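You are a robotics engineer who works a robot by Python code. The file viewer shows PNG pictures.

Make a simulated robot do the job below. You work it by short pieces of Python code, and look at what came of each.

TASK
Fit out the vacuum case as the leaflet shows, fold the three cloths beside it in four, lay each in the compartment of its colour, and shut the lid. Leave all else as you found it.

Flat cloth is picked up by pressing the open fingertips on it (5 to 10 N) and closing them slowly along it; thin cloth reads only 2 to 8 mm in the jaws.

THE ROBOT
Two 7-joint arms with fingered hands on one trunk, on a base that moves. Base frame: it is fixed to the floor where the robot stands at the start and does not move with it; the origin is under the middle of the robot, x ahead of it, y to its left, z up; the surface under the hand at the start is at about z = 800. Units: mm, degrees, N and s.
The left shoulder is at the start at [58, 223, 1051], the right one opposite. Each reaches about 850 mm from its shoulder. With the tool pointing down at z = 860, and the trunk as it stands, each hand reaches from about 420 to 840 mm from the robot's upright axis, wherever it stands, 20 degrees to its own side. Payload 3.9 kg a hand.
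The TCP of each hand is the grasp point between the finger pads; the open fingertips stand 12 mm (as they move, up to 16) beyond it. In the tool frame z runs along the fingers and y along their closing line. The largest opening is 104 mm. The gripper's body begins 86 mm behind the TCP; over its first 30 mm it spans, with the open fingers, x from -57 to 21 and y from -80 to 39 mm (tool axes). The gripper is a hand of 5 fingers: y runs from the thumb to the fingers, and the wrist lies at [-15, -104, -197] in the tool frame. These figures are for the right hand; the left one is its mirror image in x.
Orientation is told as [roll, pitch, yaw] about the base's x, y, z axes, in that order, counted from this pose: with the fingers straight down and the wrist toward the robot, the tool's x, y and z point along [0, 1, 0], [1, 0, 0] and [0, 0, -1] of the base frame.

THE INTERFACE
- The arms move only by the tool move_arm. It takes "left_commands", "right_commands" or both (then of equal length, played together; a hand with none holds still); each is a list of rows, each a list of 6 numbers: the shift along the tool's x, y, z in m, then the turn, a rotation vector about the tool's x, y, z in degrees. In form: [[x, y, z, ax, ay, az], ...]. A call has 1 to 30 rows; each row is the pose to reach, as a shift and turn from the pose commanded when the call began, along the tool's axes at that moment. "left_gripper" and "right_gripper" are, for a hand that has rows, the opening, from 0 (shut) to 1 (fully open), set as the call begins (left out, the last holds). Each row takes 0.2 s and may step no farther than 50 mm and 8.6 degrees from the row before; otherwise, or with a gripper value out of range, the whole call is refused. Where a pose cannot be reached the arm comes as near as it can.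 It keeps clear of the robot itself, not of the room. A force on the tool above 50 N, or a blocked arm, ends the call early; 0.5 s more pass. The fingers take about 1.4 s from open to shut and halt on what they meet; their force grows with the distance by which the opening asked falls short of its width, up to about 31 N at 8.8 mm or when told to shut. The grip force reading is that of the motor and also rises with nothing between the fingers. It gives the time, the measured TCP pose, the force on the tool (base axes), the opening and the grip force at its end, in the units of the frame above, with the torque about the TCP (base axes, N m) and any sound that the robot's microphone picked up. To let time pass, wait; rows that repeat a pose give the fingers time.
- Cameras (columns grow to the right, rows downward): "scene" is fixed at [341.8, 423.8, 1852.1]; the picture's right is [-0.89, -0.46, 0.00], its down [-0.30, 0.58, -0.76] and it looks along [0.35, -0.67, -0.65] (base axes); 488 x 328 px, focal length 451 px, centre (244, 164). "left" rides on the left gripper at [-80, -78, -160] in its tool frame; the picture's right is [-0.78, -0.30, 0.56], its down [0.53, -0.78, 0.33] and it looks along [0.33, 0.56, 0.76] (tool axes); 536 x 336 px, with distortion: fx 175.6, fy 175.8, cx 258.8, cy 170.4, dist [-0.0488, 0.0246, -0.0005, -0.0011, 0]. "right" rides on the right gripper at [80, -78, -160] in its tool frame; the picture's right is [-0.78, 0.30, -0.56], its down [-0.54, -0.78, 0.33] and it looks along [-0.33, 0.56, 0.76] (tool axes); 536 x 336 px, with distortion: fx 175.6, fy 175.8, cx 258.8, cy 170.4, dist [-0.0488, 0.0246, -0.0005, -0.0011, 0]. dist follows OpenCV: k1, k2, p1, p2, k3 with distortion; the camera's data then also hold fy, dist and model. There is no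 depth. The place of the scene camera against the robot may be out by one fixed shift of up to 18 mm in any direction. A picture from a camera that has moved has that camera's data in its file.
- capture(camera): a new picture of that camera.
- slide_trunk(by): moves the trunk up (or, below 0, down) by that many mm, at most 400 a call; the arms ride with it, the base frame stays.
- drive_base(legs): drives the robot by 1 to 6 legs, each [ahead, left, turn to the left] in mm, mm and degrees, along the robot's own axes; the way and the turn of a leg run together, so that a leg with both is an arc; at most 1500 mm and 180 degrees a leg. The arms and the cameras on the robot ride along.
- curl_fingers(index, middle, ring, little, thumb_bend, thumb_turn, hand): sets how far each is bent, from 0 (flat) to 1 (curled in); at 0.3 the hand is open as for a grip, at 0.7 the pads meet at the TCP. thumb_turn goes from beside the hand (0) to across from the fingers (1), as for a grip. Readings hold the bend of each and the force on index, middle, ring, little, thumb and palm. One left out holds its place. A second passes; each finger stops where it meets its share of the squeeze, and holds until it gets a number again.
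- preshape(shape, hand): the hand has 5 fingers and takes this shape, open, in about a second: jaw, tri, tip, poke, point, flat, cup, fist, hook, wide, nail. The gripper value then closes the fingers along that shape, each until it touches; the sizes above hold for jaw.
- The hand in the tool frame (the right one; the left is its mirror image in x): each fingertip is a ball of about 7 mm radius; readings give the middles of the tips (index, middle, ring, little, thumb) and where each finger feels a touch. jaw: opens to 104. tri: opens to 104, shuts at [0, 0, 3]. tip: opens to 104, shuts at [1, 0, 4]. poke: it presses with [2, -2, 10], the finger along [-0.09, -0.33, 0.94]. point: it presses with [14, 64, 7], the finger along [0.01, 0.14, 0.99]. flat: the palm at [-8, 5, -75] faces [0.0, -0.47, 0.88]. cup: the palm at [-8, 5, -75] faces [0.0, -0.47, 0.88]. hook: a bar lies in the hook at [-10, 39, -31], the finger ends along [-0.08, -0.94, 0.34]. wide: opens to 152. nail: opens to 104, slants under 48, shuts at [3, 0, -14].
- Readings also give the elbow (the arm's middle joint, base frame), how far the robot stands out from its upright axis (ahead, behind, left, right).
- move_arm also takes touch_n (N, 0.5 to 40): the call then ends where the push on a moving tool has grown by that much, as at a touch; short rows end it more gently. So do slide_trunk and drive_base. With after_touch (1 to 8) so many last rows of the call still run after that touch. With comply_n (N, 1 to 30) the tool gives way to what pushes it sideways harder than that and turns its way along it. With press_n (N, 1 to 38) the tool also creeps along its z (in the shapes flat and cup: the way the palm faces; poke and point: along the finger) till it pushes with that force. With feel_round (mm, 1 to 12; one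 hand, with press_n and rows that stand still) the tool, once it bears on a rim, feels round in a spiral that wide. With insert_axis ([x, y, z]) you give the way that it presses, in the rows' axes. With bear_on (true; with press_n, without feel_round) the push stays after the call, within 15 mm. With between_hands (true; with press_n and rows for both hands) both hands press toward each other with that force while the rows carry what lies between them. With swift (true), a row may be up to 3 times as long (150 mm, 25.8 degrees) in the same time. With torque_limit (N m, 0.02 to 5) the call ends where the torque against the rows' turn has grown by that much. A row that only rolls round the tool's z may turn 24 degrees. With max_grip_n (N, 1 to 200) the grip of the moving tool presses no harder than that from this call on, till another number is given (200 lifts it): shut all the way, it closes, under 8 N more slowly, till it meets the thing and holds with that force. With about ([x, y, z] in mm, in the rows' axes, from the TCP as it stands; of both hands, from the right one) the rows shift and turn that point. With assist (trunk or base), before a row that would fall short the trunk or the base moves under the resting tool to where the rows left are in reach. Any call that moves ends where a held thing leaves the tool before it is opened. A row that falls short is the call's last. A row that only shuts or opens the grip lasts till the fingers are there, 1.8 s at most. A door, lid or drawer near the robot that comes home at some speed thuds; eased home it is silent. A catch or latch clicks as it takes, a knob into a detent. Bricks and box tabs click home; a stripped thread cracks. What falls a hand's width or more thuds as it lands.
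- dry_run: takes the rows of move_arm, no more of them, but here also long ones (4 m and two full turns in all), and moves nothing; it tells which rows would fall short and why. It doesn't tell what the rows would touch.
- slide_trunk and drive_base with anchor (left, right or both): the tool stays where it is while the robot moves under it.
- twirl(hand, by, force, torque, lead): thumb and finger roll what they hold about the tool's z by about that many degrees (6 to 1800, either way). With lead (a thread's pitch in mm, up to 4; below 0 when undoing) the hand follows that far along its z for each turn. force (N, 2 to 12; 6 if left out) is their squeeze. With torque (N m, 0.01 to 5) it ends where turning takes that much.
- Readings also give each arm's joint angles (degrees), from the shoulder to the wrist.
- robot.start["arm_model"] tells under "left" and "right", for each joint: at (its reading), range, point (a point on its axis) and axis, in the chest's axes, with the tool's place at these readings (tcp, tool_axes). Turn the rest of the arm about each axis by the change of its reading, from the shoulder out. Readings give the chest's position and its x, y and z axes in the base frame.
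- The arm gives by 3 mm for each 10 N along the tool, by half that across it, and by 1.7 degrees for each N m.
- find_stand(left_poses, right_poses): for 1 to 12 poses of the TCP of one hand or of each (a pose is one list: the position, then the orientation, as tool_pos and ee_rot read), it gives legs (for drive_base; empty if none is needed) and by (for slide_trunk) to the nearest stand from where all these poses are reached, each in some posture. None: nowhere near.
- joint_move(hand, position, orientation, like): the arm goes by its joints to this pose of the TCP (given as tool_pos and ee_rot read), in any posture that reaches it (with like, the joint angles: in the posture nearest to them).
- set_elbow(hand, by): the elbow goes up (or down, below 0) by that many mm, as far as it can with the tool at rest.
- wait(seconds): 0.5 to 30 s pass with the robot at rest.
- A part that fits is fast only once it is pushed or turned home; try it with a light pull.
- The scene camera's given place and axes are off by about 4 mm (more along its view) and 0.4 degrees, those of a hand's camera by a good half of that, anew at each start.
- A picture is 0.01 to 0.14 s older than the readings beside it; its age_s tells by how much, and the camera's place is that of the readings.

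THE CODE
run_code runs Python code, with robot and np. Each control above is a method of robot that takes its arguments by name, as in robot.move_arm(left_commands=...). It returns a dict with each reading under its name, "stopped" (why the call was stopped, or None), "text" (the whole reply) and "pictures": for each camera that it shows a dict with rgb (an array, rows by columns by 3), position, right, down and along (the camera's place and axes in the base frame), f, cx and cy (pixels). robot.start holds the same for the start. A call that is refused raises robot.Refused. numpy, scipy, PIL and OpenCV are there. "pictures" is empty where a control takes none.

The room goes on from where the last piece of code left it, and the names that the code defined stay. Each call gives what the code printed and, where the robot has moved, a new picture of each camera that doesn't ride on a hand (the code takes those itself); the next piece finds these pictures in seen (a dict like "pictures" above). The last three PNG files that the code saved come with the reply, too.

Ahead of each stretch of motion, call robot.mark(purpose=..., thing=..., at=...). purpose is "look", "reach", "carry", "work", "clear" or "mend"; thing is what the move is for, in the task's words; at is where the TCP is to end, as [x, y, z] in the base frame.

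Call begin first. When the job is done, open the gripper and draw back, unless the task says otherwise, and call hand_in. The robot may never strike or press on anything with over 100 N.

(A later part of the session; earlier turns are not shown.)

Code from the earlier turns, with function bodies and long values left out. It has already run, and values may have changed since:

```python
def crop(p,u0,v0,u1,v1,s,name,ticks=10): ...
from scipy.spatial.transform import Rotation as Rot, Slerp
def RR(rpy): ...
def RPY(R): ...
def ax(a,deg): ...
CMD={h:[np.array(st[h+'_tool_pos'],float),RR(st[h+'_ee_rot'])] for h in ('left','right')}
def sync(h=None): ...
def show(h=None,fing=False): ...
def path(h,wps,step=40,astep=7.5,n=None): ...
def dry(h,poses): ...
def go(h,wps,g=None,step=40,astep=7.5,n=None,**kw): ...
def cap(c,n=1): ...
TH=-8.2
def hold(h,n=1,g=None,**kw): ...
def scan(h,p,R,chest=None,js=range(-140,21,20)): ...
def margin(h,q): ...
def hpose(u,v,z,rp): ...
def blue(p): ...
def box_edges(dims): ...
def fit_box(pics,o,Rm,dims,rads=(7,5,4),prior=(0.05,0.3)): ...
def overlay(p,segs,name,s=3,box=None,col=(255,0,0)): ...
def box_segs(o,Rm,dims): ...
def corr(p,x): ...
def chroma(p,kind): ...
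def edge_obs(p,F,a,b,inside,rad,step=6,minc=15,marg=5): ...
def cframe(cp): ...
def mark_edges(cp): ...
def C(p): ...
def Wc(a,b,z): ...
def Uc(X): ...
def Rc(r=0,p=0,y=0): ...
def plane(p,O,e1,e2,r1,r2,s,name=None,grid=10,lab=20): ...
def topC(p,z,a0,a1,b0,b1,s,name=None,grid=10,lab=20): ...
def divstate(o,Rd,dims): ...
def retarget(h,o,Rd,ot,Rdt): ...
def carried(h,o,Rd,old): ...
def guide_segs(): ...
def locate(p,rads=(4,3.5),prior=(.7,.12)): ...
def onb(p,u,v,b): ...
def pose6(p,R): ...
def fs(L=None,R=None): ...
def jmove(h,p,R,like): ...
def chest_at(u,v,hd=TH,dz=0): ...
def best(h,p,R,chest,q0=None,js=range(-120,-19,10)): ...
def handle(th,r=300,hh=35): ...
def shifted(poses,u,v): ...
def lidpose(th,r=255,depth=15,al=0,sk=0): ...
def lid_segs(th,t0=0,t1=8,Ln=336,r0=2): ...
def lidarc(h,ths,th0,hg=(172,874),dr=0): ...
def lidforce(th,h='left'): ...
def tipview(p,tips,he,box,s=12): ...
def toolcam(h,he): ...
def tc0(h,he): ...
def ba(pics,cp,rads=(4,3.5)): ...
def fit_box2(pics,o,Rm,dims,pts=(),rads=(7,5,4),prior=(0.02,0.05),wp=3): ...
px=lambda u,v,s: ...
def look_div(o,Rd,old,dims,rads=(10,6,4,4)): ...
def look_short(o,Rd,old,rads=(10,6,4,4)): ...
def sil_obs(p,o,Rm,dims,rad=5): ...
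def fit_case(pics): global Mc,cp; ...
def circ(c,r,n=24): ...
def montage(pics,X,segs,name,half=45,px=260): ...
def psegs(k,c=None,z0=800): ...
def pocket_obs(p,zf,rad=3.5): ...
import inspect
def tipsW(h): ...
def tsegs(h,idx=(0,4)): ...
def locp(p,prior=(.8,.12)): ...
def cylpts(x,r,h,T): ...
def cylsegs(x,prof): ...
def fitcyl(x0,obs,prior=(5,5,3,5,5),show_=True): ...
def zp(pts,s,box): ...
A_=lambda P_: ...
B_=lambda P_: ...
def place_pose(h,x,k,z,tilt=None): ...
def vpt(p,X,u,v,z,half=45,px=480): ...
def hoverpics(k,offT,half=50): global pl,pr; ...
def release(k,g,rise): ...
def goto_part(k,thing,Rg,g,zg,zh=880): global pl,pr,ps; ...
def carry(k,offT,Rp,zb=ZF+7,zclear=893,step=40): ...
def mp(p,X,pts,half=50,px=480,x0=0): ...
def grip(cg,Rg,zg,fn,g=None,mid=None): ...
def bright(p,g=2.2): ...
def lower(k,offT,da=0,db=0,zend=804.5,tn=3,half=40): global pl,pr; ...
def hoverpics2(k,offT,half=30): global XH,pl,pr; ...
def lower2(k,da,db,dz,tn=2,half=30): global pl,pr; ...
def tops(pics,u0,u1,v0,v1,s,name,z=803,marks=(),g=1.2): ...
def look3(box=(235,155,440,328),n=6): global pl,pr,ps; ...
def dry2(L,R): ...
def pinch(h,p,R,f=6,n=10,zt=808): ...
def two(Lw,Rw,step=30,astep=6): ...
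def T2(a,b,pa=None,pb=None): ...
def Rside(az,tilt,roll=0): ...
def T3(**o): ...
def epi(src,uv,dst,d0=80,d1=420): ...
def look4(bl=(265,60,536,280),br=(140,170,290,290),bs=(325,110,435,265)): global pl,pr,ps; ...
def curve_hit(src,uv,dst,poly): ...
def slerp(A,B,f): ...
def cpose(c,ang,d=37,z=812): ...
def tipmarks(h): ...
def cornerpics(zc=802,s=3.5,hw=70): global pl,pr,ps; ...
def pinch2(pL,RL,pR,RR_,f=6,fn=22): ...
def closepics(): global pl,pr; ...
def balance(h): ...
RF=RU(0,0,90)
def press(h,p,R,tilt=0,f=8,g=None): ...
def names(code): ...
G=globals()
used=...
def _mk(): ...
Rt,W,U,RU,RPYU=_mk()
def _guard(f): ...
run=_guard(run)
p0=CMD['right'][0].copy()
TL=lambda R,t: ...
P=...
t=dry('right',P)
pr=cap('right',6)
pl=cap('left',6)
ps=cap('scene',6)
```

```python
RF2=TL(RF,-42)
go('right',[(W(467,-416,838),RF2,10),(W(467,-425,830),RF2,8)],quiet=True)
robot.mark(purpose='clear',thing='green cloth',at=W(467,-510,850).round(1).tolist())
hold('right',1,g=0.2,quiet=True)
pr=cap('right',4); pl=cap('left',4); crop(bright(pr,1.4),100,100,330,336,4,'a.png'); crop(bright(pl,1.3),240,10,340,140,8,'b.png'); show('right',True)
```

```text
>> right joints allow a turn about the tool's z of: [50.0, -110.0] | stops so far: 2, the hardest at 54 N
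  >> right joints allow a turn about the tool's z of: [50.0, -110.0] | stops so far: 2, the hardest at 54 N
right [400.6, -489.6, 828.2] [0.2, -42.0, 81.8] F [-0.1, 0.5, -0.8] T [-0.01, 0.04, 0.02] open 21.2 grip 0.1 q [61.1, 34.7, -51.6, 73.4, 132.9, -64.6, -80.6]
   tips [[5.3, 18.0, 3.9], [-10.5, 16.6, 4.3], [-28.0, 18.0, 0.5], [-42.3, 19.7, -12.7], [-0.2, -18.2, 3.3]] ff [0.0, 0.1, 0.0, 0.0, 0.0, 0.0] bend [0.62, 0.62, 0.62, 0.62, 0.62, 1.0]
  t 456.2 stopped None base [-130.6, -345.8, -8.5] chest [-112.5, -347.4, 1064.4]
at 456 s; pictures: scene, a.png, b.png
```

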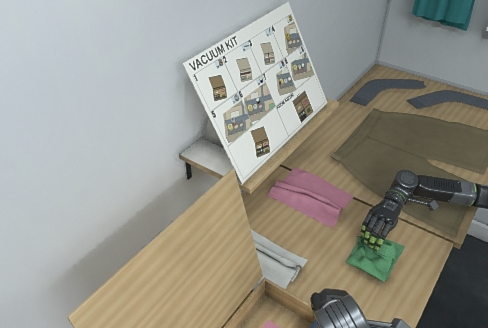

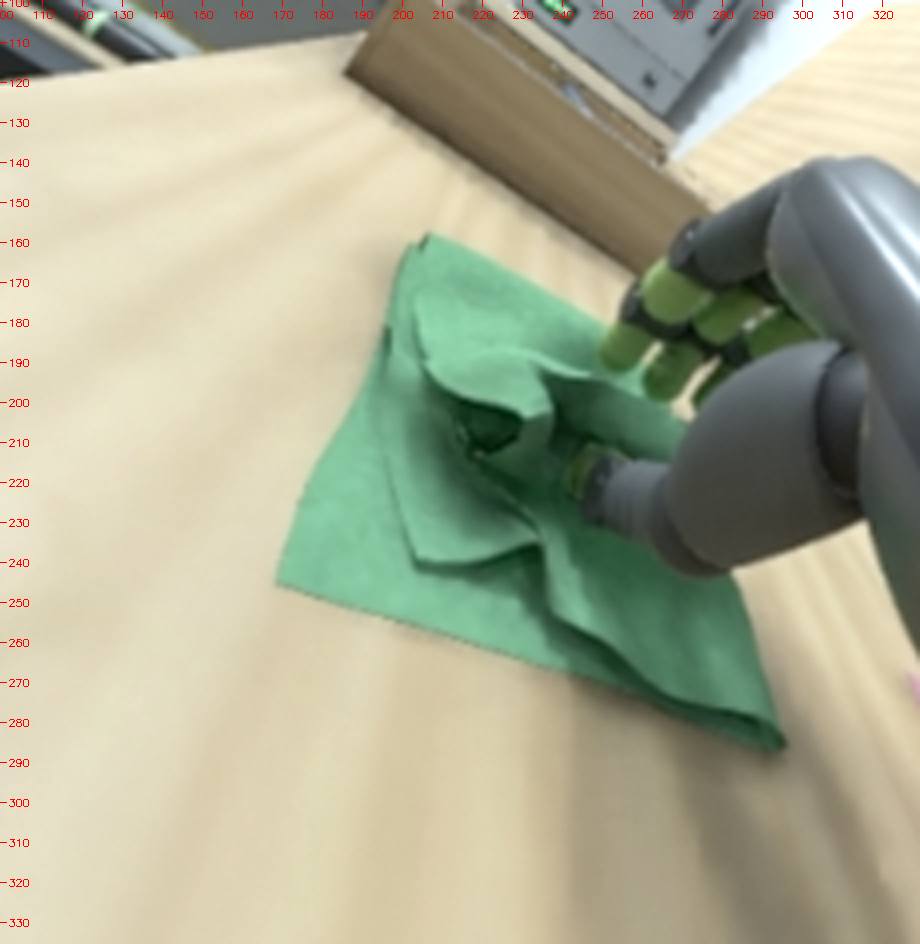

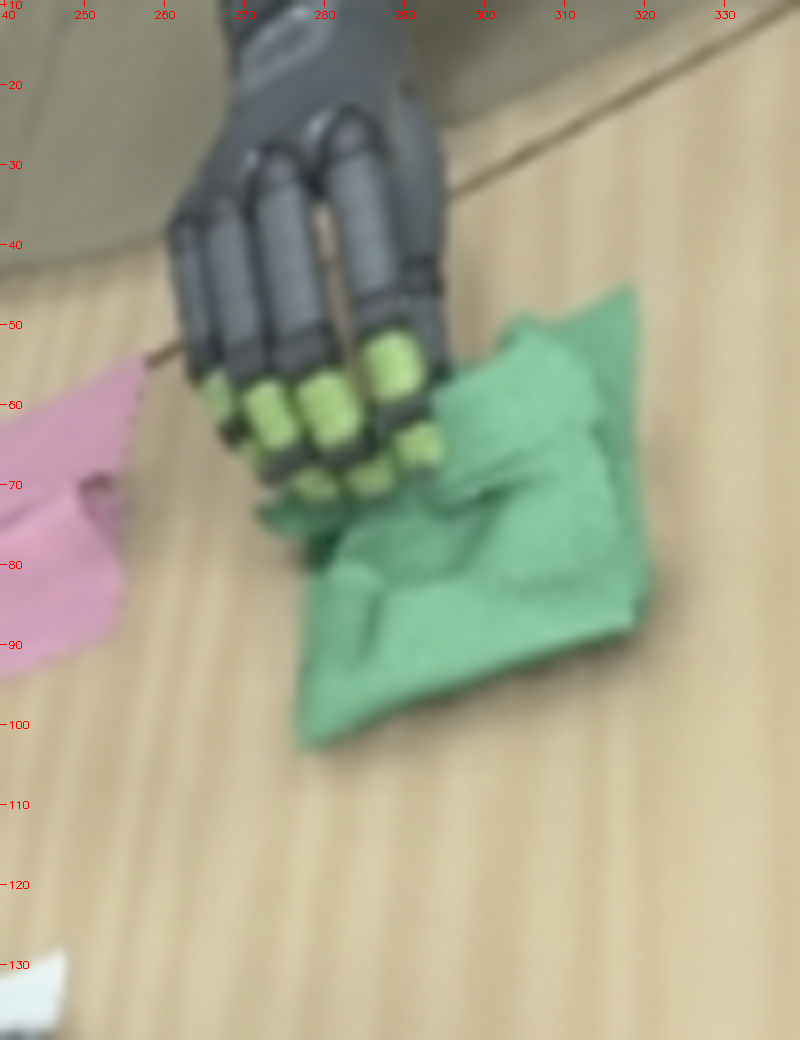

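```python
pr=cap('right',10); pl=cap('left',10); ps=cap('scene',10)
crop(bright(pr,1.6),180,145,300,255,8,'a.png'); crop(bright(pl,1.3),262,40,325,108,14,'b.png'); crop(bright(ps,1.3),340,222,410,285,14,'c.png')
print([U(t).round() for t in tipsW('right')], U(C(pr)['position']).round())
```

```text
[array([ 461., -411.,  837.]), array([ 477., -412.,  836.]), array([ 494., -414.,  840.]), array([ 509., -421.,  851.]), array([ 467., -439.,  814.])] [ 383. -594.  895.]
at 456 s; pictures: a.png, b.png, c.png
```

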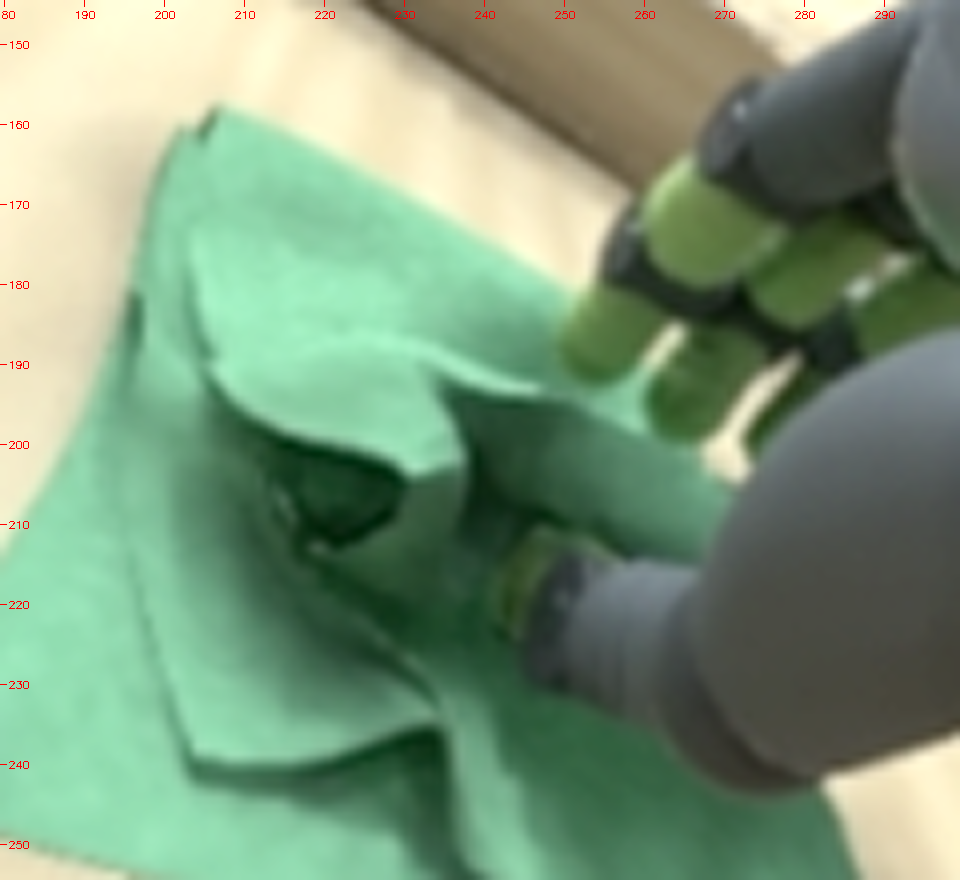

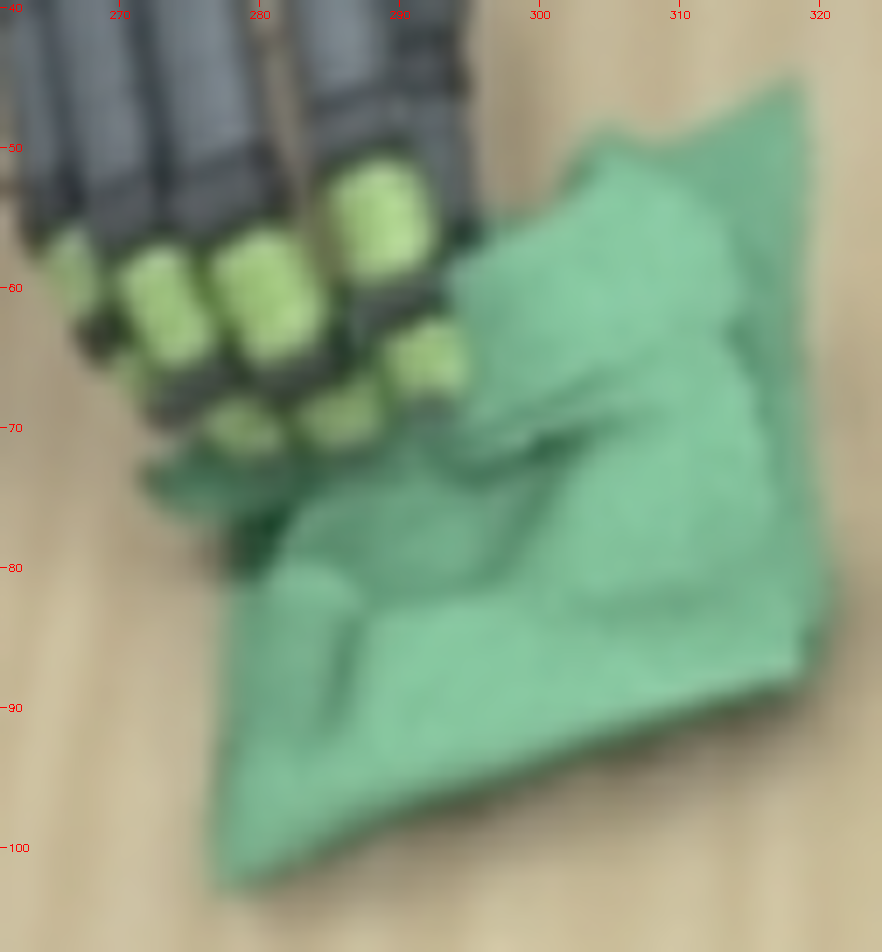

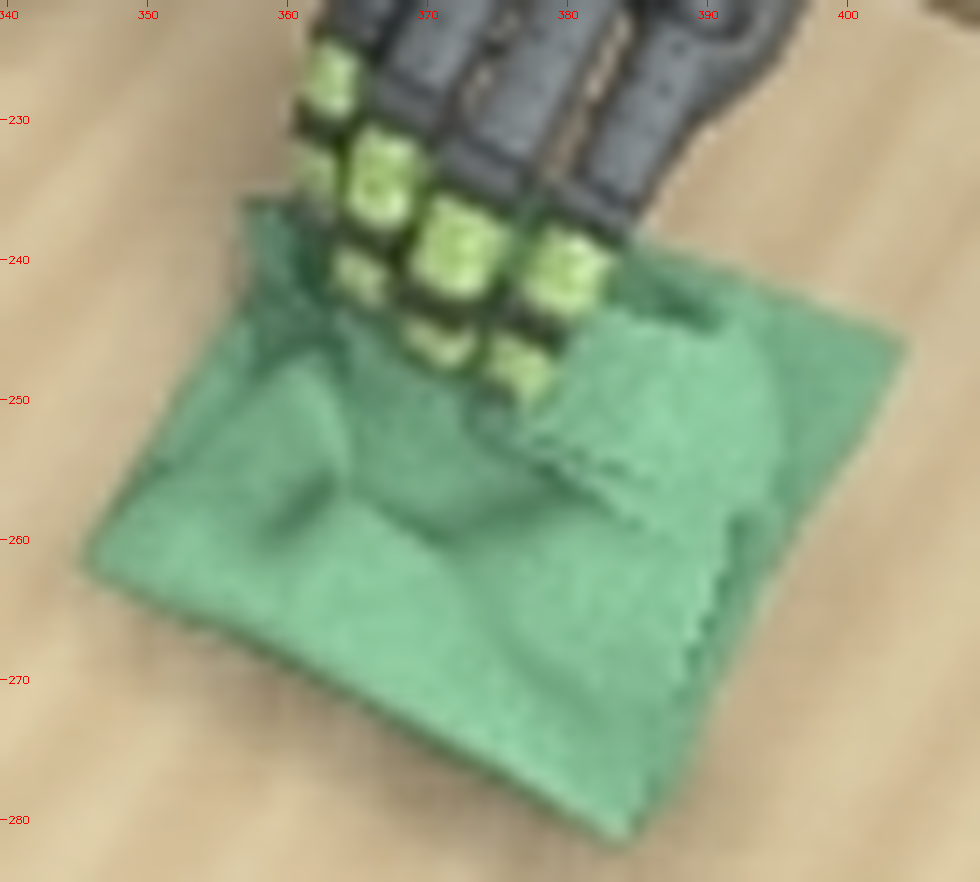

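```python
print('hem edge',T3(s=(376,253.5),l=(296,73.5)),T3(s=(385,258),l=(305,69)))
print('far tip',T3(s=(357,236),l=(271.5,73.5)))
print('horn',T3(s=(391,244),l=(304.5,49),r=(231,204)))
print('spine far',T3(s=(345.5,261.5),l=(277,103)),'spine near',T3(s=(384.5,281),l=(319,86.5),r=(206,158)))
print('bump',T3(s=(361,246),l=(282,80)),T3(s=(364.5,257),l=(288,82.5)),T3(s=(372,260),l=(298,82)))
print('right near',T3(s=(404,246),l=(318.5,45),r=(168.5,245)))
```

```text
hem edge (array([ 458., -410.,  815.]), array([2.9, 2.9])) (array([ 431., -404.,  822.]), array([3.3, 3.3]))
far tip (array([ 524., -423.,  834.]), array([0.9, 0.9]))
horn (array([ 432., -460.,  829.]), array([1.9, 2.1, 0.7]))
spine far (array([ 518., -343.,  803.]), array([1.5, 1.5])) spine near (array([ 401., -339.,  812.]), array([0.8, 1.4, 0.9]))
bump (array([ 506., -420.,  804.]), array([2., 2.])) (array([ 475., -371.,  828.]), array([0.1, 0.1])) (array([ 460., -398.,  796.]), array([2., 2.]))
right near (array([ 403., -498.,  800.]), array([1.3, 1.7, 1.2]))
at 456 s; pictures: none, as the robot has not moved
```

```python
def bytip(h,tipU,R,g):
    """TCP pose that puts the middle of index/middle tips at tipU (table frame)"""
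    o=np.array([-2.5 if h=='right' else 2.5,7+g*52,4.]); return W(*tipU)-R@o,R
robot.mark(purpose='work',thing='green cloth',at=bytip('right',(469,-500,822),TL(RF,15),.55)[0].round(1).tolist())
P1=path('right',[bytip('right',(469,-420,841),TL(RF,-36),.2)+(10,),bytip('right',(469,-415,846),TL(RF,-12),.2)+(15,)])
run(R=P1,quiet=True)
P2=path('right',[bytip('right',(469,-392,844),TL(RF,15),.55)+(15,),bytip('right',(469,-388,819),TL(RF,15),.55)+(10,)])
print(dry('right',P2)[:50]); run(R=P2,rg=0.55,quiet=True)
pr=cap('right',6); pl=cap('left',6); crop(bright(pr,1.5),130,110,330,300,4,'a.png'); crop(bright(pl,1.3),250,20,335,120,10,'b.png'); print([U(t).round() for t in tipsW('right')])
```

```text
>> right joints allow a turn about the tool's z of: [210.0, -120.0] | stops so far: 2, the hardest at 54 N
every row is in reach
right fingertips at the last
  >> right joints allow a turn about the tool's z of: [210.0, -70.0] | stops so far: 2, the hardest at 54 N
[array([ 458., -389.,  817.]), array([ 475., -388.,  817.]), array([ 492., -387.,  821.]), array([ 507., -383.,  832.]), array([ 465., -459.,  836.])]
at 460 s; pictures: scene, a.png, b.png
```

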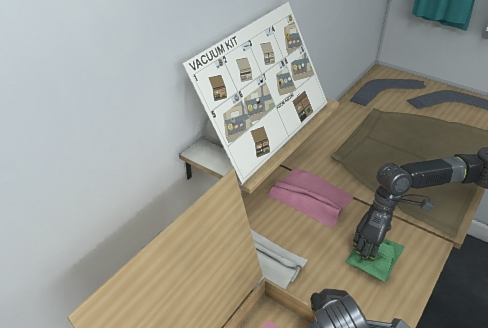

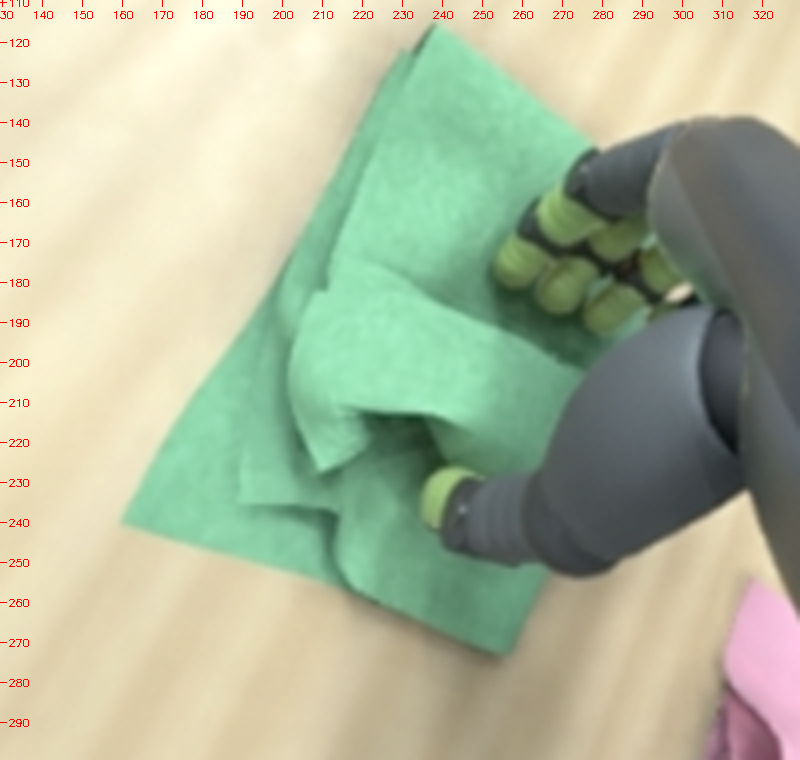

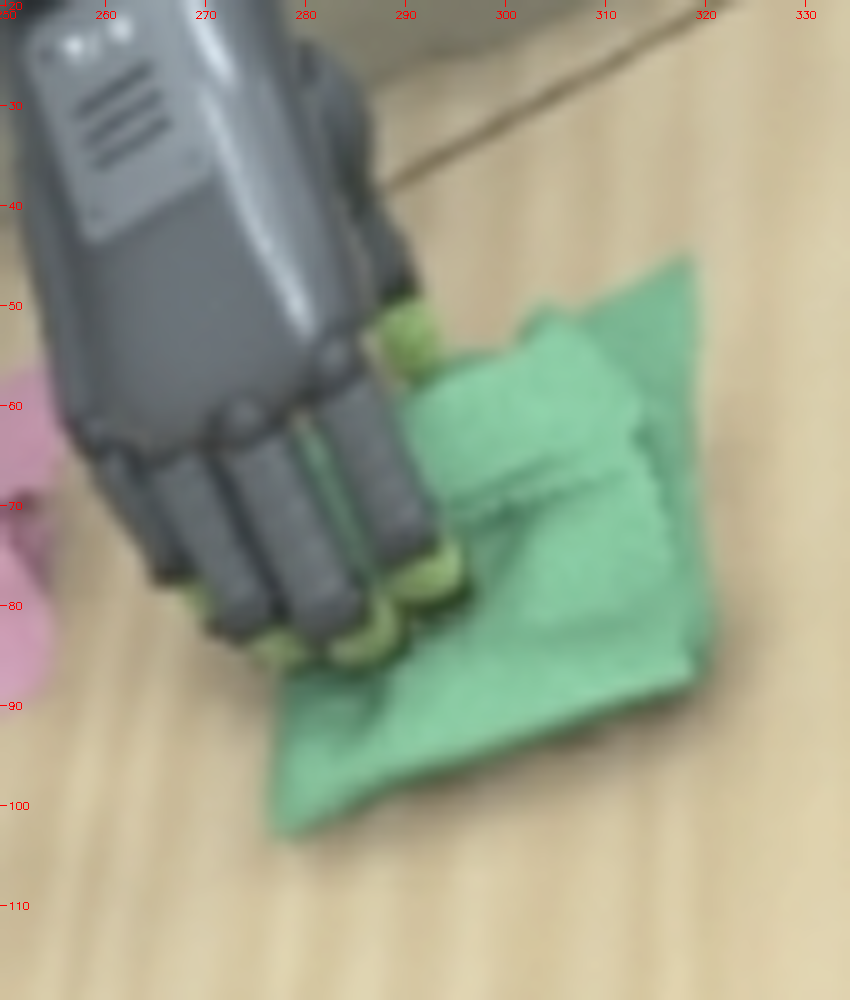

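```python
run(R=path('right',[bytip('right',(469,-415,818),TL(RF,15),.55)+(7,),bytip('right',(469,-445,821),TL(RF,15),.55)+(7,)]),quiet=True)
pr=cap('right',6); pl=cap('left',6); crop(bright(pr,1.5),130,90,330,280,4,'a.png'); crop(bright(pl,1.3),250,20,335,120,10,'b.png'); print([U(t).round() for t in tipsW('right')])
```

```text
>> right joints allow a turn about the tool's z of: [220.0, -110.0] | stops so far: 2, the hardest at 54 N
[array([ 460., -448.,  819.]), array([ 477., -447.,  818.]), array([ 494., -447.,  823.]), array([ 508., -442.,  834.]), array([ 467., -518.,  838.])]
at 462 s; pictures: scene, a.png, b.png
```

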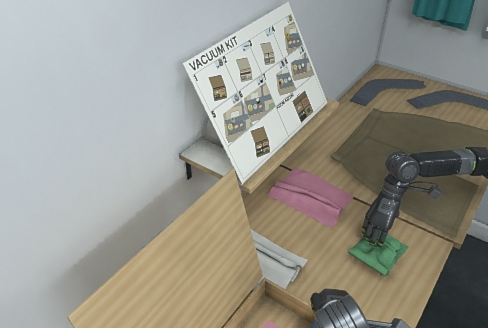

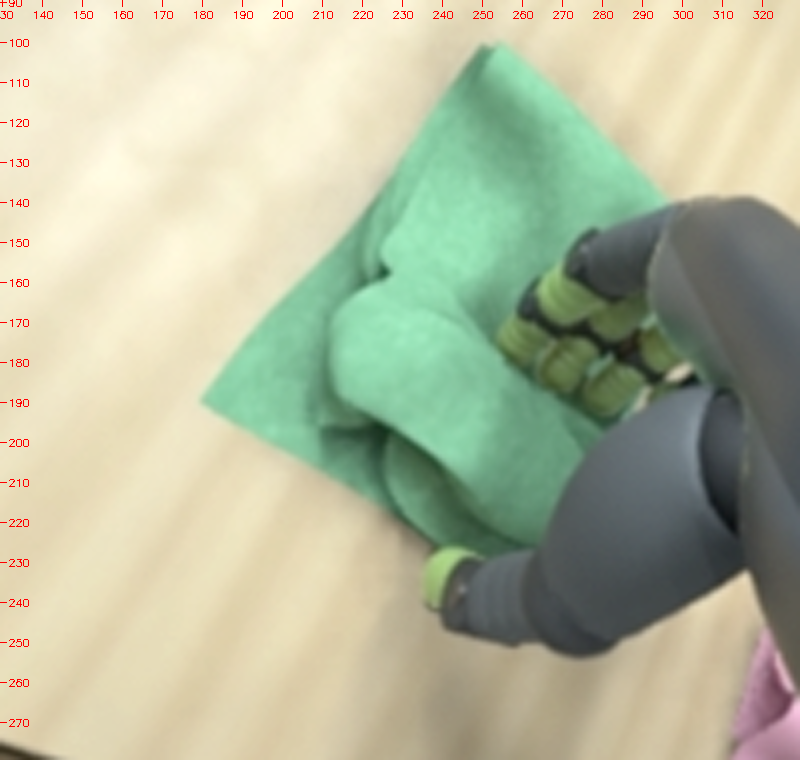

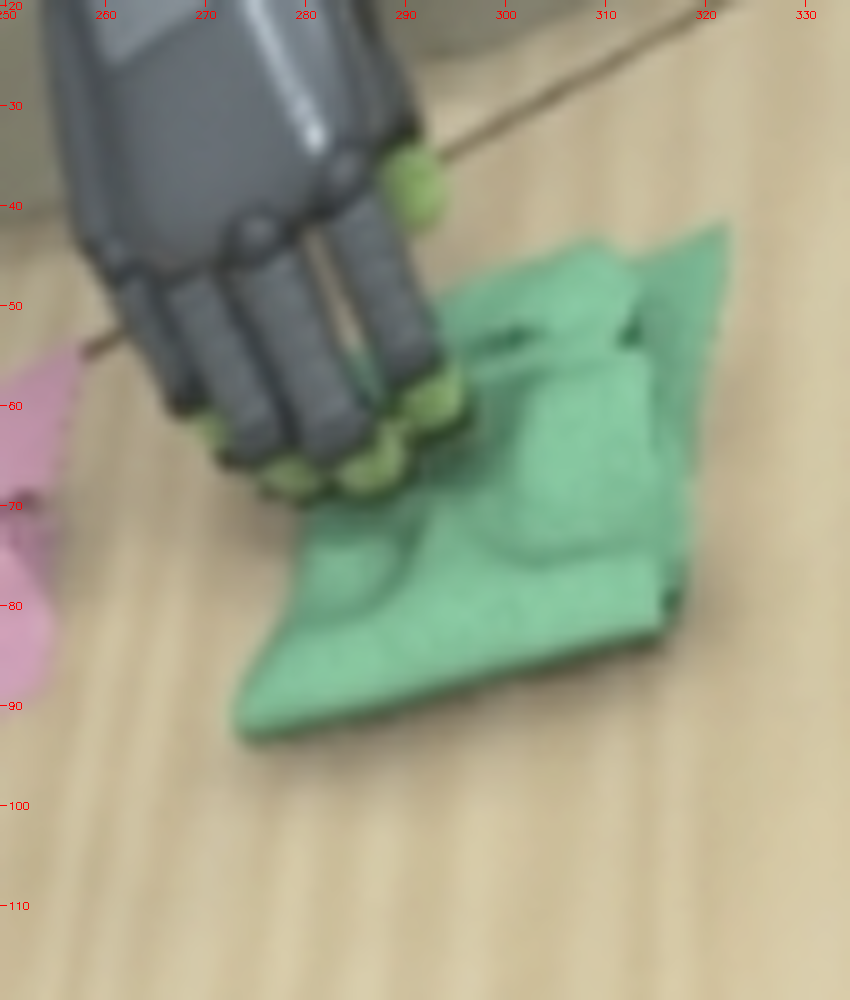

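```python
RS=RU(0,0,-90)
robot.mark(purpose='reach',thing='green cloth',at=W(460,-368,818).round(1).tolist())
pa,Ra_=bytip('right',(469,-450,850),TL(RF,8),.55); pb,Rb_=bytip('right',(469,-500,868),TL(RF,-8),.55)
L,R=two([(W(432,-130,960),RU(0,0,-70),45),(W(455,-310,900),RU(0,0,-87),45),(W(460,-360,856),RS,25)],[(pa,Ra_),(pb,Rb_),(pb,Rb_)],astep=7)
t=dry2(L,R); print(len(L),t[:100]); assert t.startswith('every')
run(L=L,R=R,lg=0.3)
pr=cap('right',6); pl=cap('left',6); ps=cap('scene',6)
tops([pl,pr],380,560,-550,-300,3.4,'a.png',z=810,marks=tipmarks('left')); crop(bright(pl,1.4),230,60,420,300,4,'b.png'); crop(bright(pr,1.4),120,60,310,260,4,'c.png')
```

```text
11 every row is in reach
left fingertips at the last pose, as now bent (base frame): [[394.0, -444.0, 8
left [402.3, -423.3, 851.2] [-0.5, 0.2, -98.1] F [0.3, -0.2, 0.3] T [-0.01, -0.02, 0.02] open 31.5 grip 0.0 q [79.9, 20.5, -60.6, 79.6, 90.1, -78.5, -37.3]
right [383.9, -598.8, 863.2] [0.2, -8.0, 81.5] F [-0.2, 0.3, 0.9] T [0.01, 0.01, 0.01] open 56.1 grip 0.0 q [83.5, 45.3, -67.2, 79.7, 115.8, -75.8, -60.6]
  t 465.2 stopped None base [-130.6, -345.8, -8.5] chest [-111.1, -349.1, 1064.7]
  >> left joints allow a turn about the tool's z of: [70.0, -220.0] | right joints allow a turn about the tool's z of: [220.0, -110.0] | stops so far: 2, the hardest at 54 N
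at 465 s; pictures: scene, a.png, b.png, c.png
```

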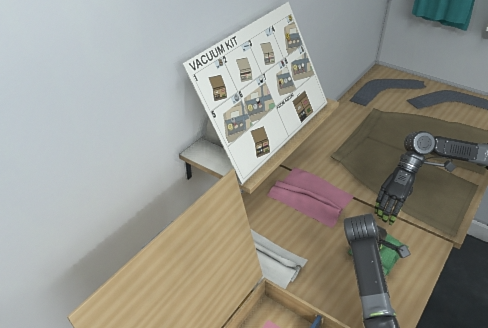

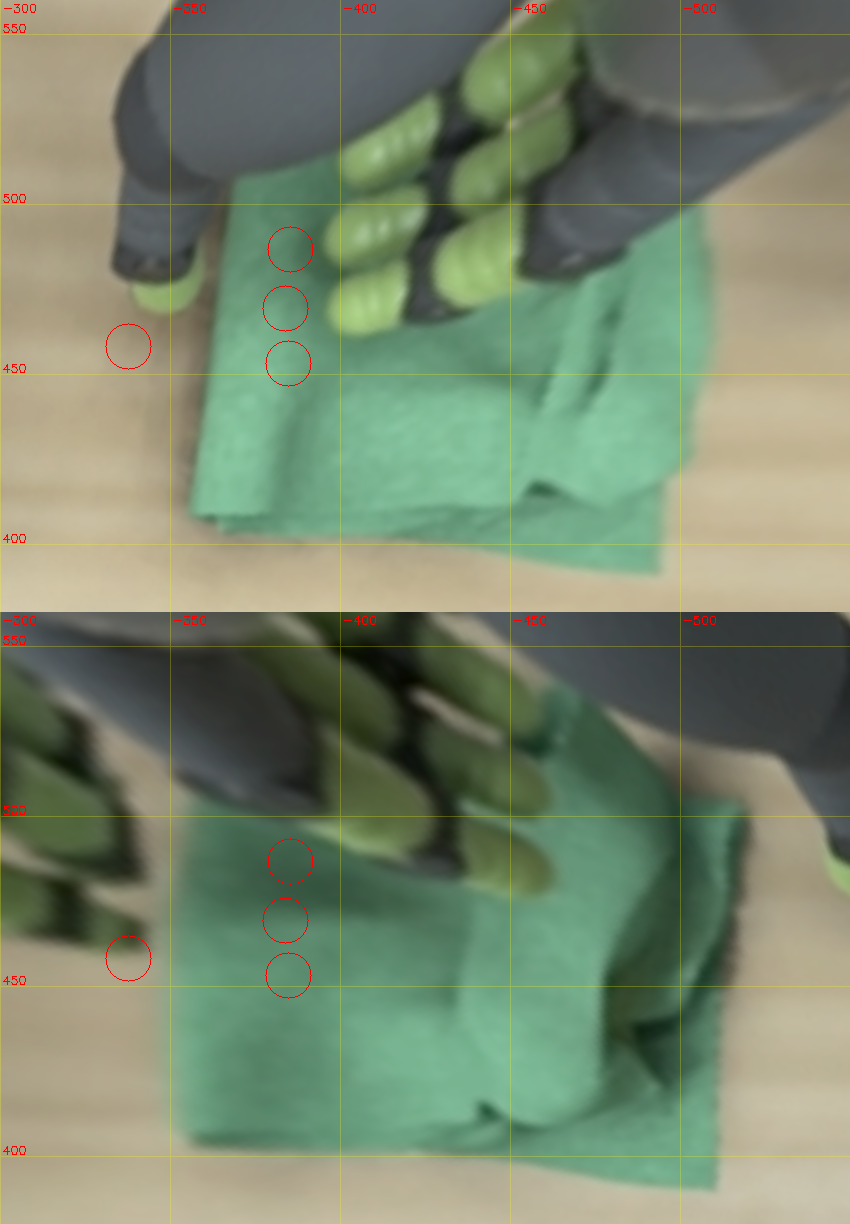

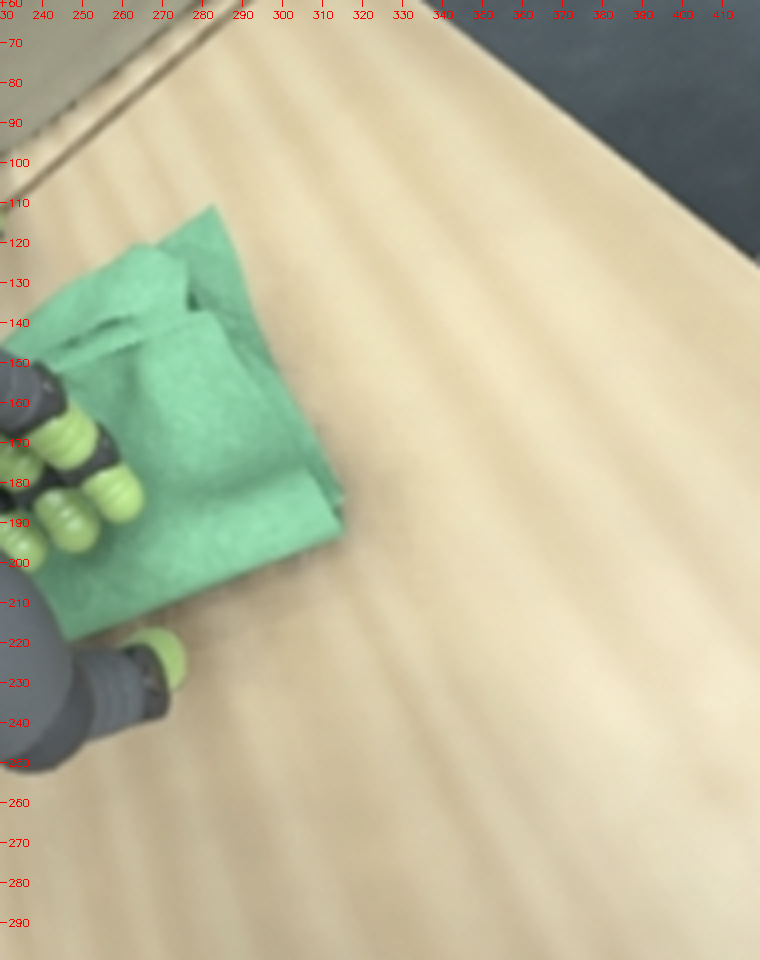

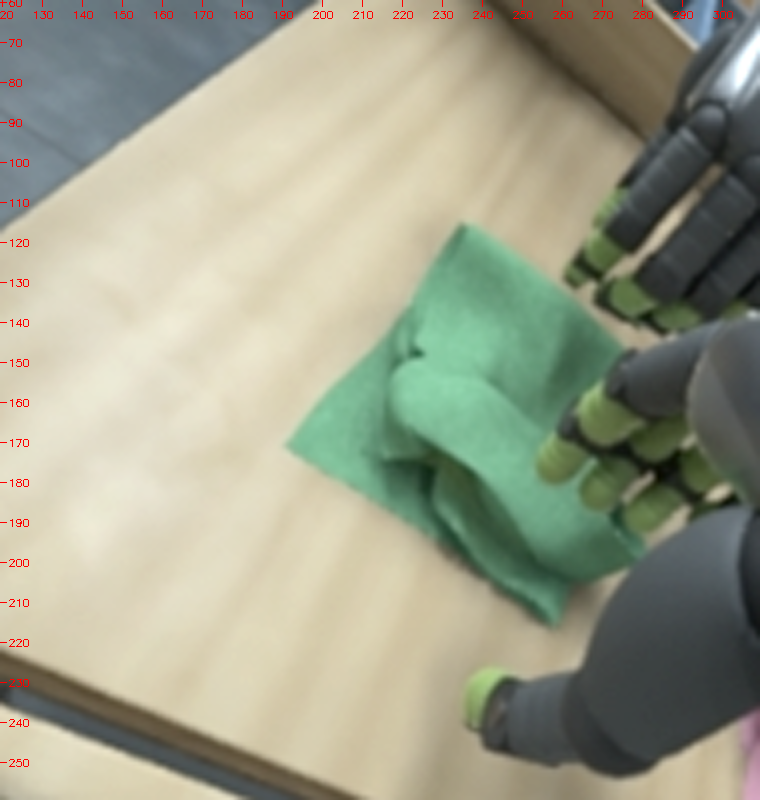

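```python
RS2=TL(RU(0,0,-93),-5)
go('left',[(W(460,-371,828),RS2,15),(W(460,-371,818),RS2,8)],quiet=True)
hold('left',3,press_n=3,quiet=True); show('left',True)
robot.mark(purpose='work',thing='green cloth',at=W(460,-371,814).round(1).tolist())
hold('left',10,g=0,press_n=3,max_grip_n=16,quiet=True); show('left',True)
pr=cap('right',6); pl=cap('left',6); crop(bright(pl,1.4),200,80,360,270,5,'b.png'); crop(bright(pr,1.4),160,80,310,230,6,'c.png')
```

```text
>> left joints allow a turn about the tool's z of: [80.0, -230.0] | stops so far: 2, the hardest at 54 N
  >> left joints allow a turn about the tool's z of: [80.0, -230.0] | stops so far: 2, the hardest at 54 N
left [402.3, -433.1, 814.9] [-0.7, -4.6, -101.1] F [-0.2, 0.8, 3.1] T [0.06, 0.01, 0.03] open 31.6 grip 0.0 q [75.2, 20.0, -60.5, 76.7, 92.3, -74.0, -45.4]
   tips [[-5.4, 23.2, 4.6], [10.6, 22.3, 3.5], [28.1, 23.9, 0.4], [42.7, 24.7, -12.1], [-0.4, -23.7, 2.9]] ff [0.0, 0.1, 0.0, 0.1, 3.1, 0.0] bend [0.58, 0.58, 0.58, 0.58, 0.57, 1.0]
  t 467.3 stopped None base [-130.6, -345.8, -8.5] chest [-111.5, -349.0, 1064.8]
  >> left joints allow a turn about the tool's z of: [80.0, -230.0] | stops so far: 2, the hardest at 54 N
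left [402.3, -433.0, 815.3] [-0.5, -4.6, -100.9] F [0.8, 0.0, 3.1] T [0.01, -0.01, -0.02] open 0.0 grip 16.1 q [75.1, 20.0, -60.4, 76.9, 92.3, -73.9, -45.4]
   tips [[-5.1, 1.7, 3.6], [11.4, 3.3, 5.5], [27.9, 0.0, 1.5], [41.9, 1.4, -11.4], [1.3, -12.3, 4.8]] ff [0.0, 0.0, 0.0, 0.0, 0.0, 0.1] bend [0.7, 0.71, 0.72, 0.72, 0.7, 1.0]
  t 470.5 stopped None base [-130.6, -345.8, -8.5] chest [-111.3, -349.0, 1064.7]
at 471 s; pictures: scene, b.png, c.png
```

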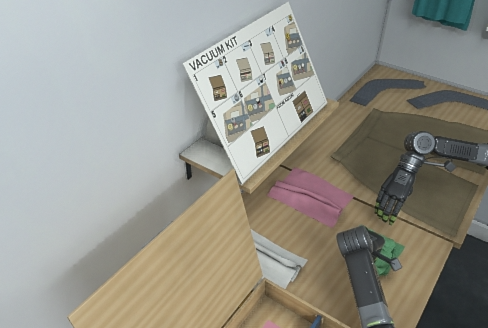

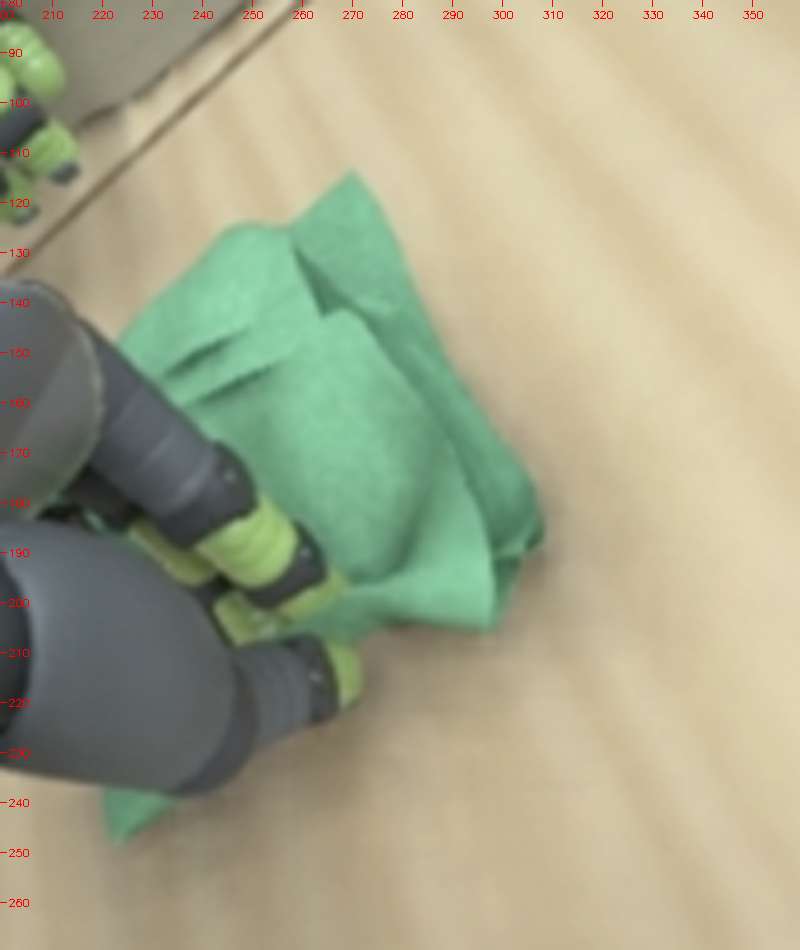

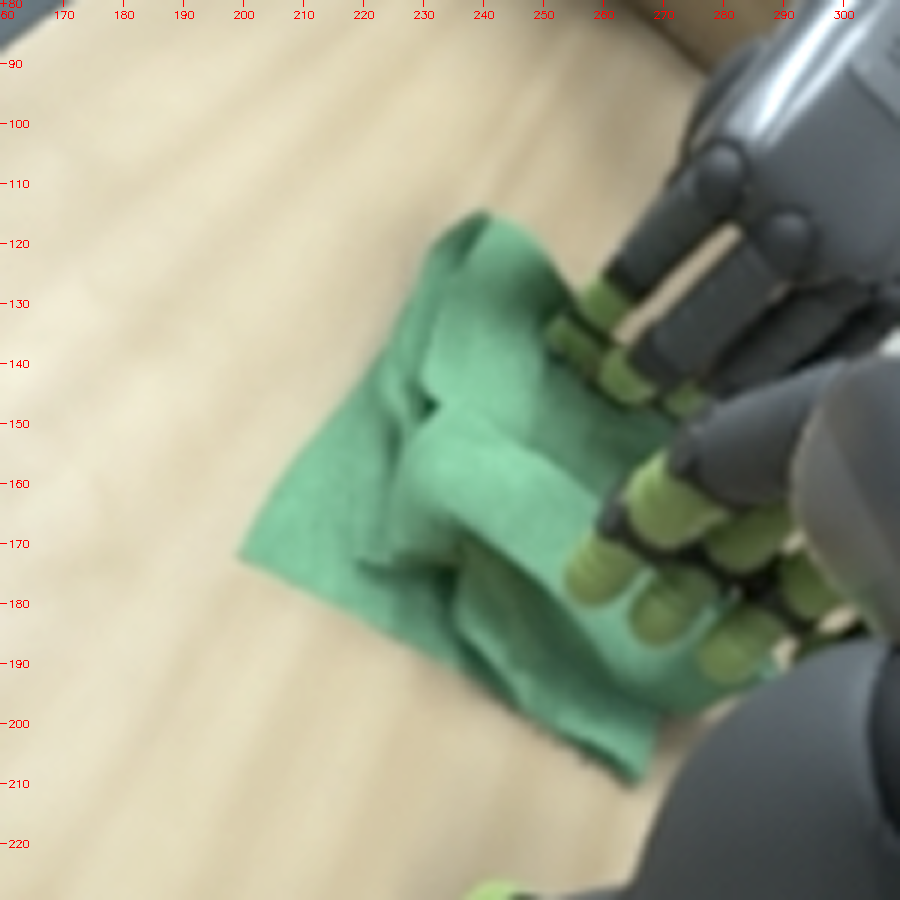

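```python
polyH=np.array([(234,148),(243,152),(252,156),(260,163)])
for q in[(248,157),(256,152.5),(240,161)]: print(curve_hit(pl,q,pr,polyH))
polyA=np.array([(228,166),(237,169),(250,181),(264,197)])
for q in[(247,124),(236,134),(226,146)]: print('apex',curve_hit(pl,q,pr,polyA))
print('corner',T3(l=(270,114),r=(199,172)))
```

```text
(array([ 452., -433.,  820.]), np.float64(0.1))
(array([ 441., -433.,  817.]), np.float64(0.2))
(array([ 463., -434.,  821.]), np.float64(0.1))
apex (array([ 434., -480.,  825.]), np.float64(0.1))
apex (array([ 455., -480.,  824.]), np.float64(0.1))
apex (array([ 479., -482.,  819.]), np.float64(0.2))
corner (array([ 402., -498.,  800.]), array([1.4, 1.4]))
at 471 s; pictures: none, as the robot has not moved
```

```python
robot.mark(purpose='mend',thing='green cloth',at=bytip('right',(462,-530,820),TL(RF,8),.9)[0].round(1).tolist())
RS3=TL(RU(0,0,-93),-32); sync('left')
pa,Ra_=bytip('right',(464,-470,862),TL(RF,0),.9); pb,Rb_=bytip('right',(462,-422,842),TL(RF,8),.9); pc_,Rc_=bytip('right',(462,-417,816),TL(RF,8),.9)
L,R=two([(W(460,-371,819),TL(RU(0,0,-93),-22),15),(W(460,-371,820),RS3,18),(W(460,-371,820),RS3,9)],[(pa,Ra_),(pb,Rb_),(pc_,Rc_)],astep=6)
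t=dry2(L,R); print(len(L),t[:200]); assert t.startswith('every')
run(L=L,R=R,rg=0.9)
pr=cap('right',6); pl=cap('left',6); crop(bright(pl,1.4),200,100,360,270,5,'b.png'); crop(bright(pr,1.4),160,90,320,250,6,'c.png'); print([U(t).round() for t in tipsW('right')])
```

```text
9 every row is in reach
left fingertips at the last pose, as now bent (base frame): [[396.0, -436.0, 816.0], [412.0, -440.0, 816.0], [429.0, -439.0, 817.0], [444.0, -437.0, 829.0], [404.0, -425.0, 808.0
left [406.6, -432.3, 829.7] [1.1, -24.0, -101.9] F [-0.5, 0.7, 0.7] T [0.01, 0.01, 0.02] open 0.0 grip 16.1 q [68.9, 25.2, -55.3, 77.1, 108.2, -64.9, -59.9]
right [381.5, -576.4, 862.0] [0.1, 1.1, 81.5] F [-0.6, 1.1, -0.4] T [-0.06, -0.01, -0.02] open 94.4 grip 0.0 q [88.5, 41.9, -72.7, 83.3, 108.7, -76.1, -51.7]
  t 472.8 stopped stopped in row 5 (left hand): the arm was blocked (forearm on something outside); the commanded pose is now the measured one base [-130.6, -345.7, -8.5] chest [-111.2, -348.7, 1064.3]
  >> left joints allow a turn about the tool's z of: [110.0, -210.0] | right joints allow a turn about the tool's z of: [230.0, -120.0] | the left forearm leant on something, up to 51 N | hardest press of base, trunk or arm so far: 51 N | stops so far: 3, the hardest at 54 N | stopped in row 5 (left hand): the arm was blocked (forearm on something outside); the commanded pose is now the measured one
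[array([ 454., -462.,  857.]), array([ 471., -462.,  856.]), array([ 488., -462.,  861.]), array([ 502., -463.,  877.]), array([ 459., -571.,  861.])]
at 473 s; hardest press of base, trunk or arm so far: 51 N; pictures: scene, b.png, c.png
```

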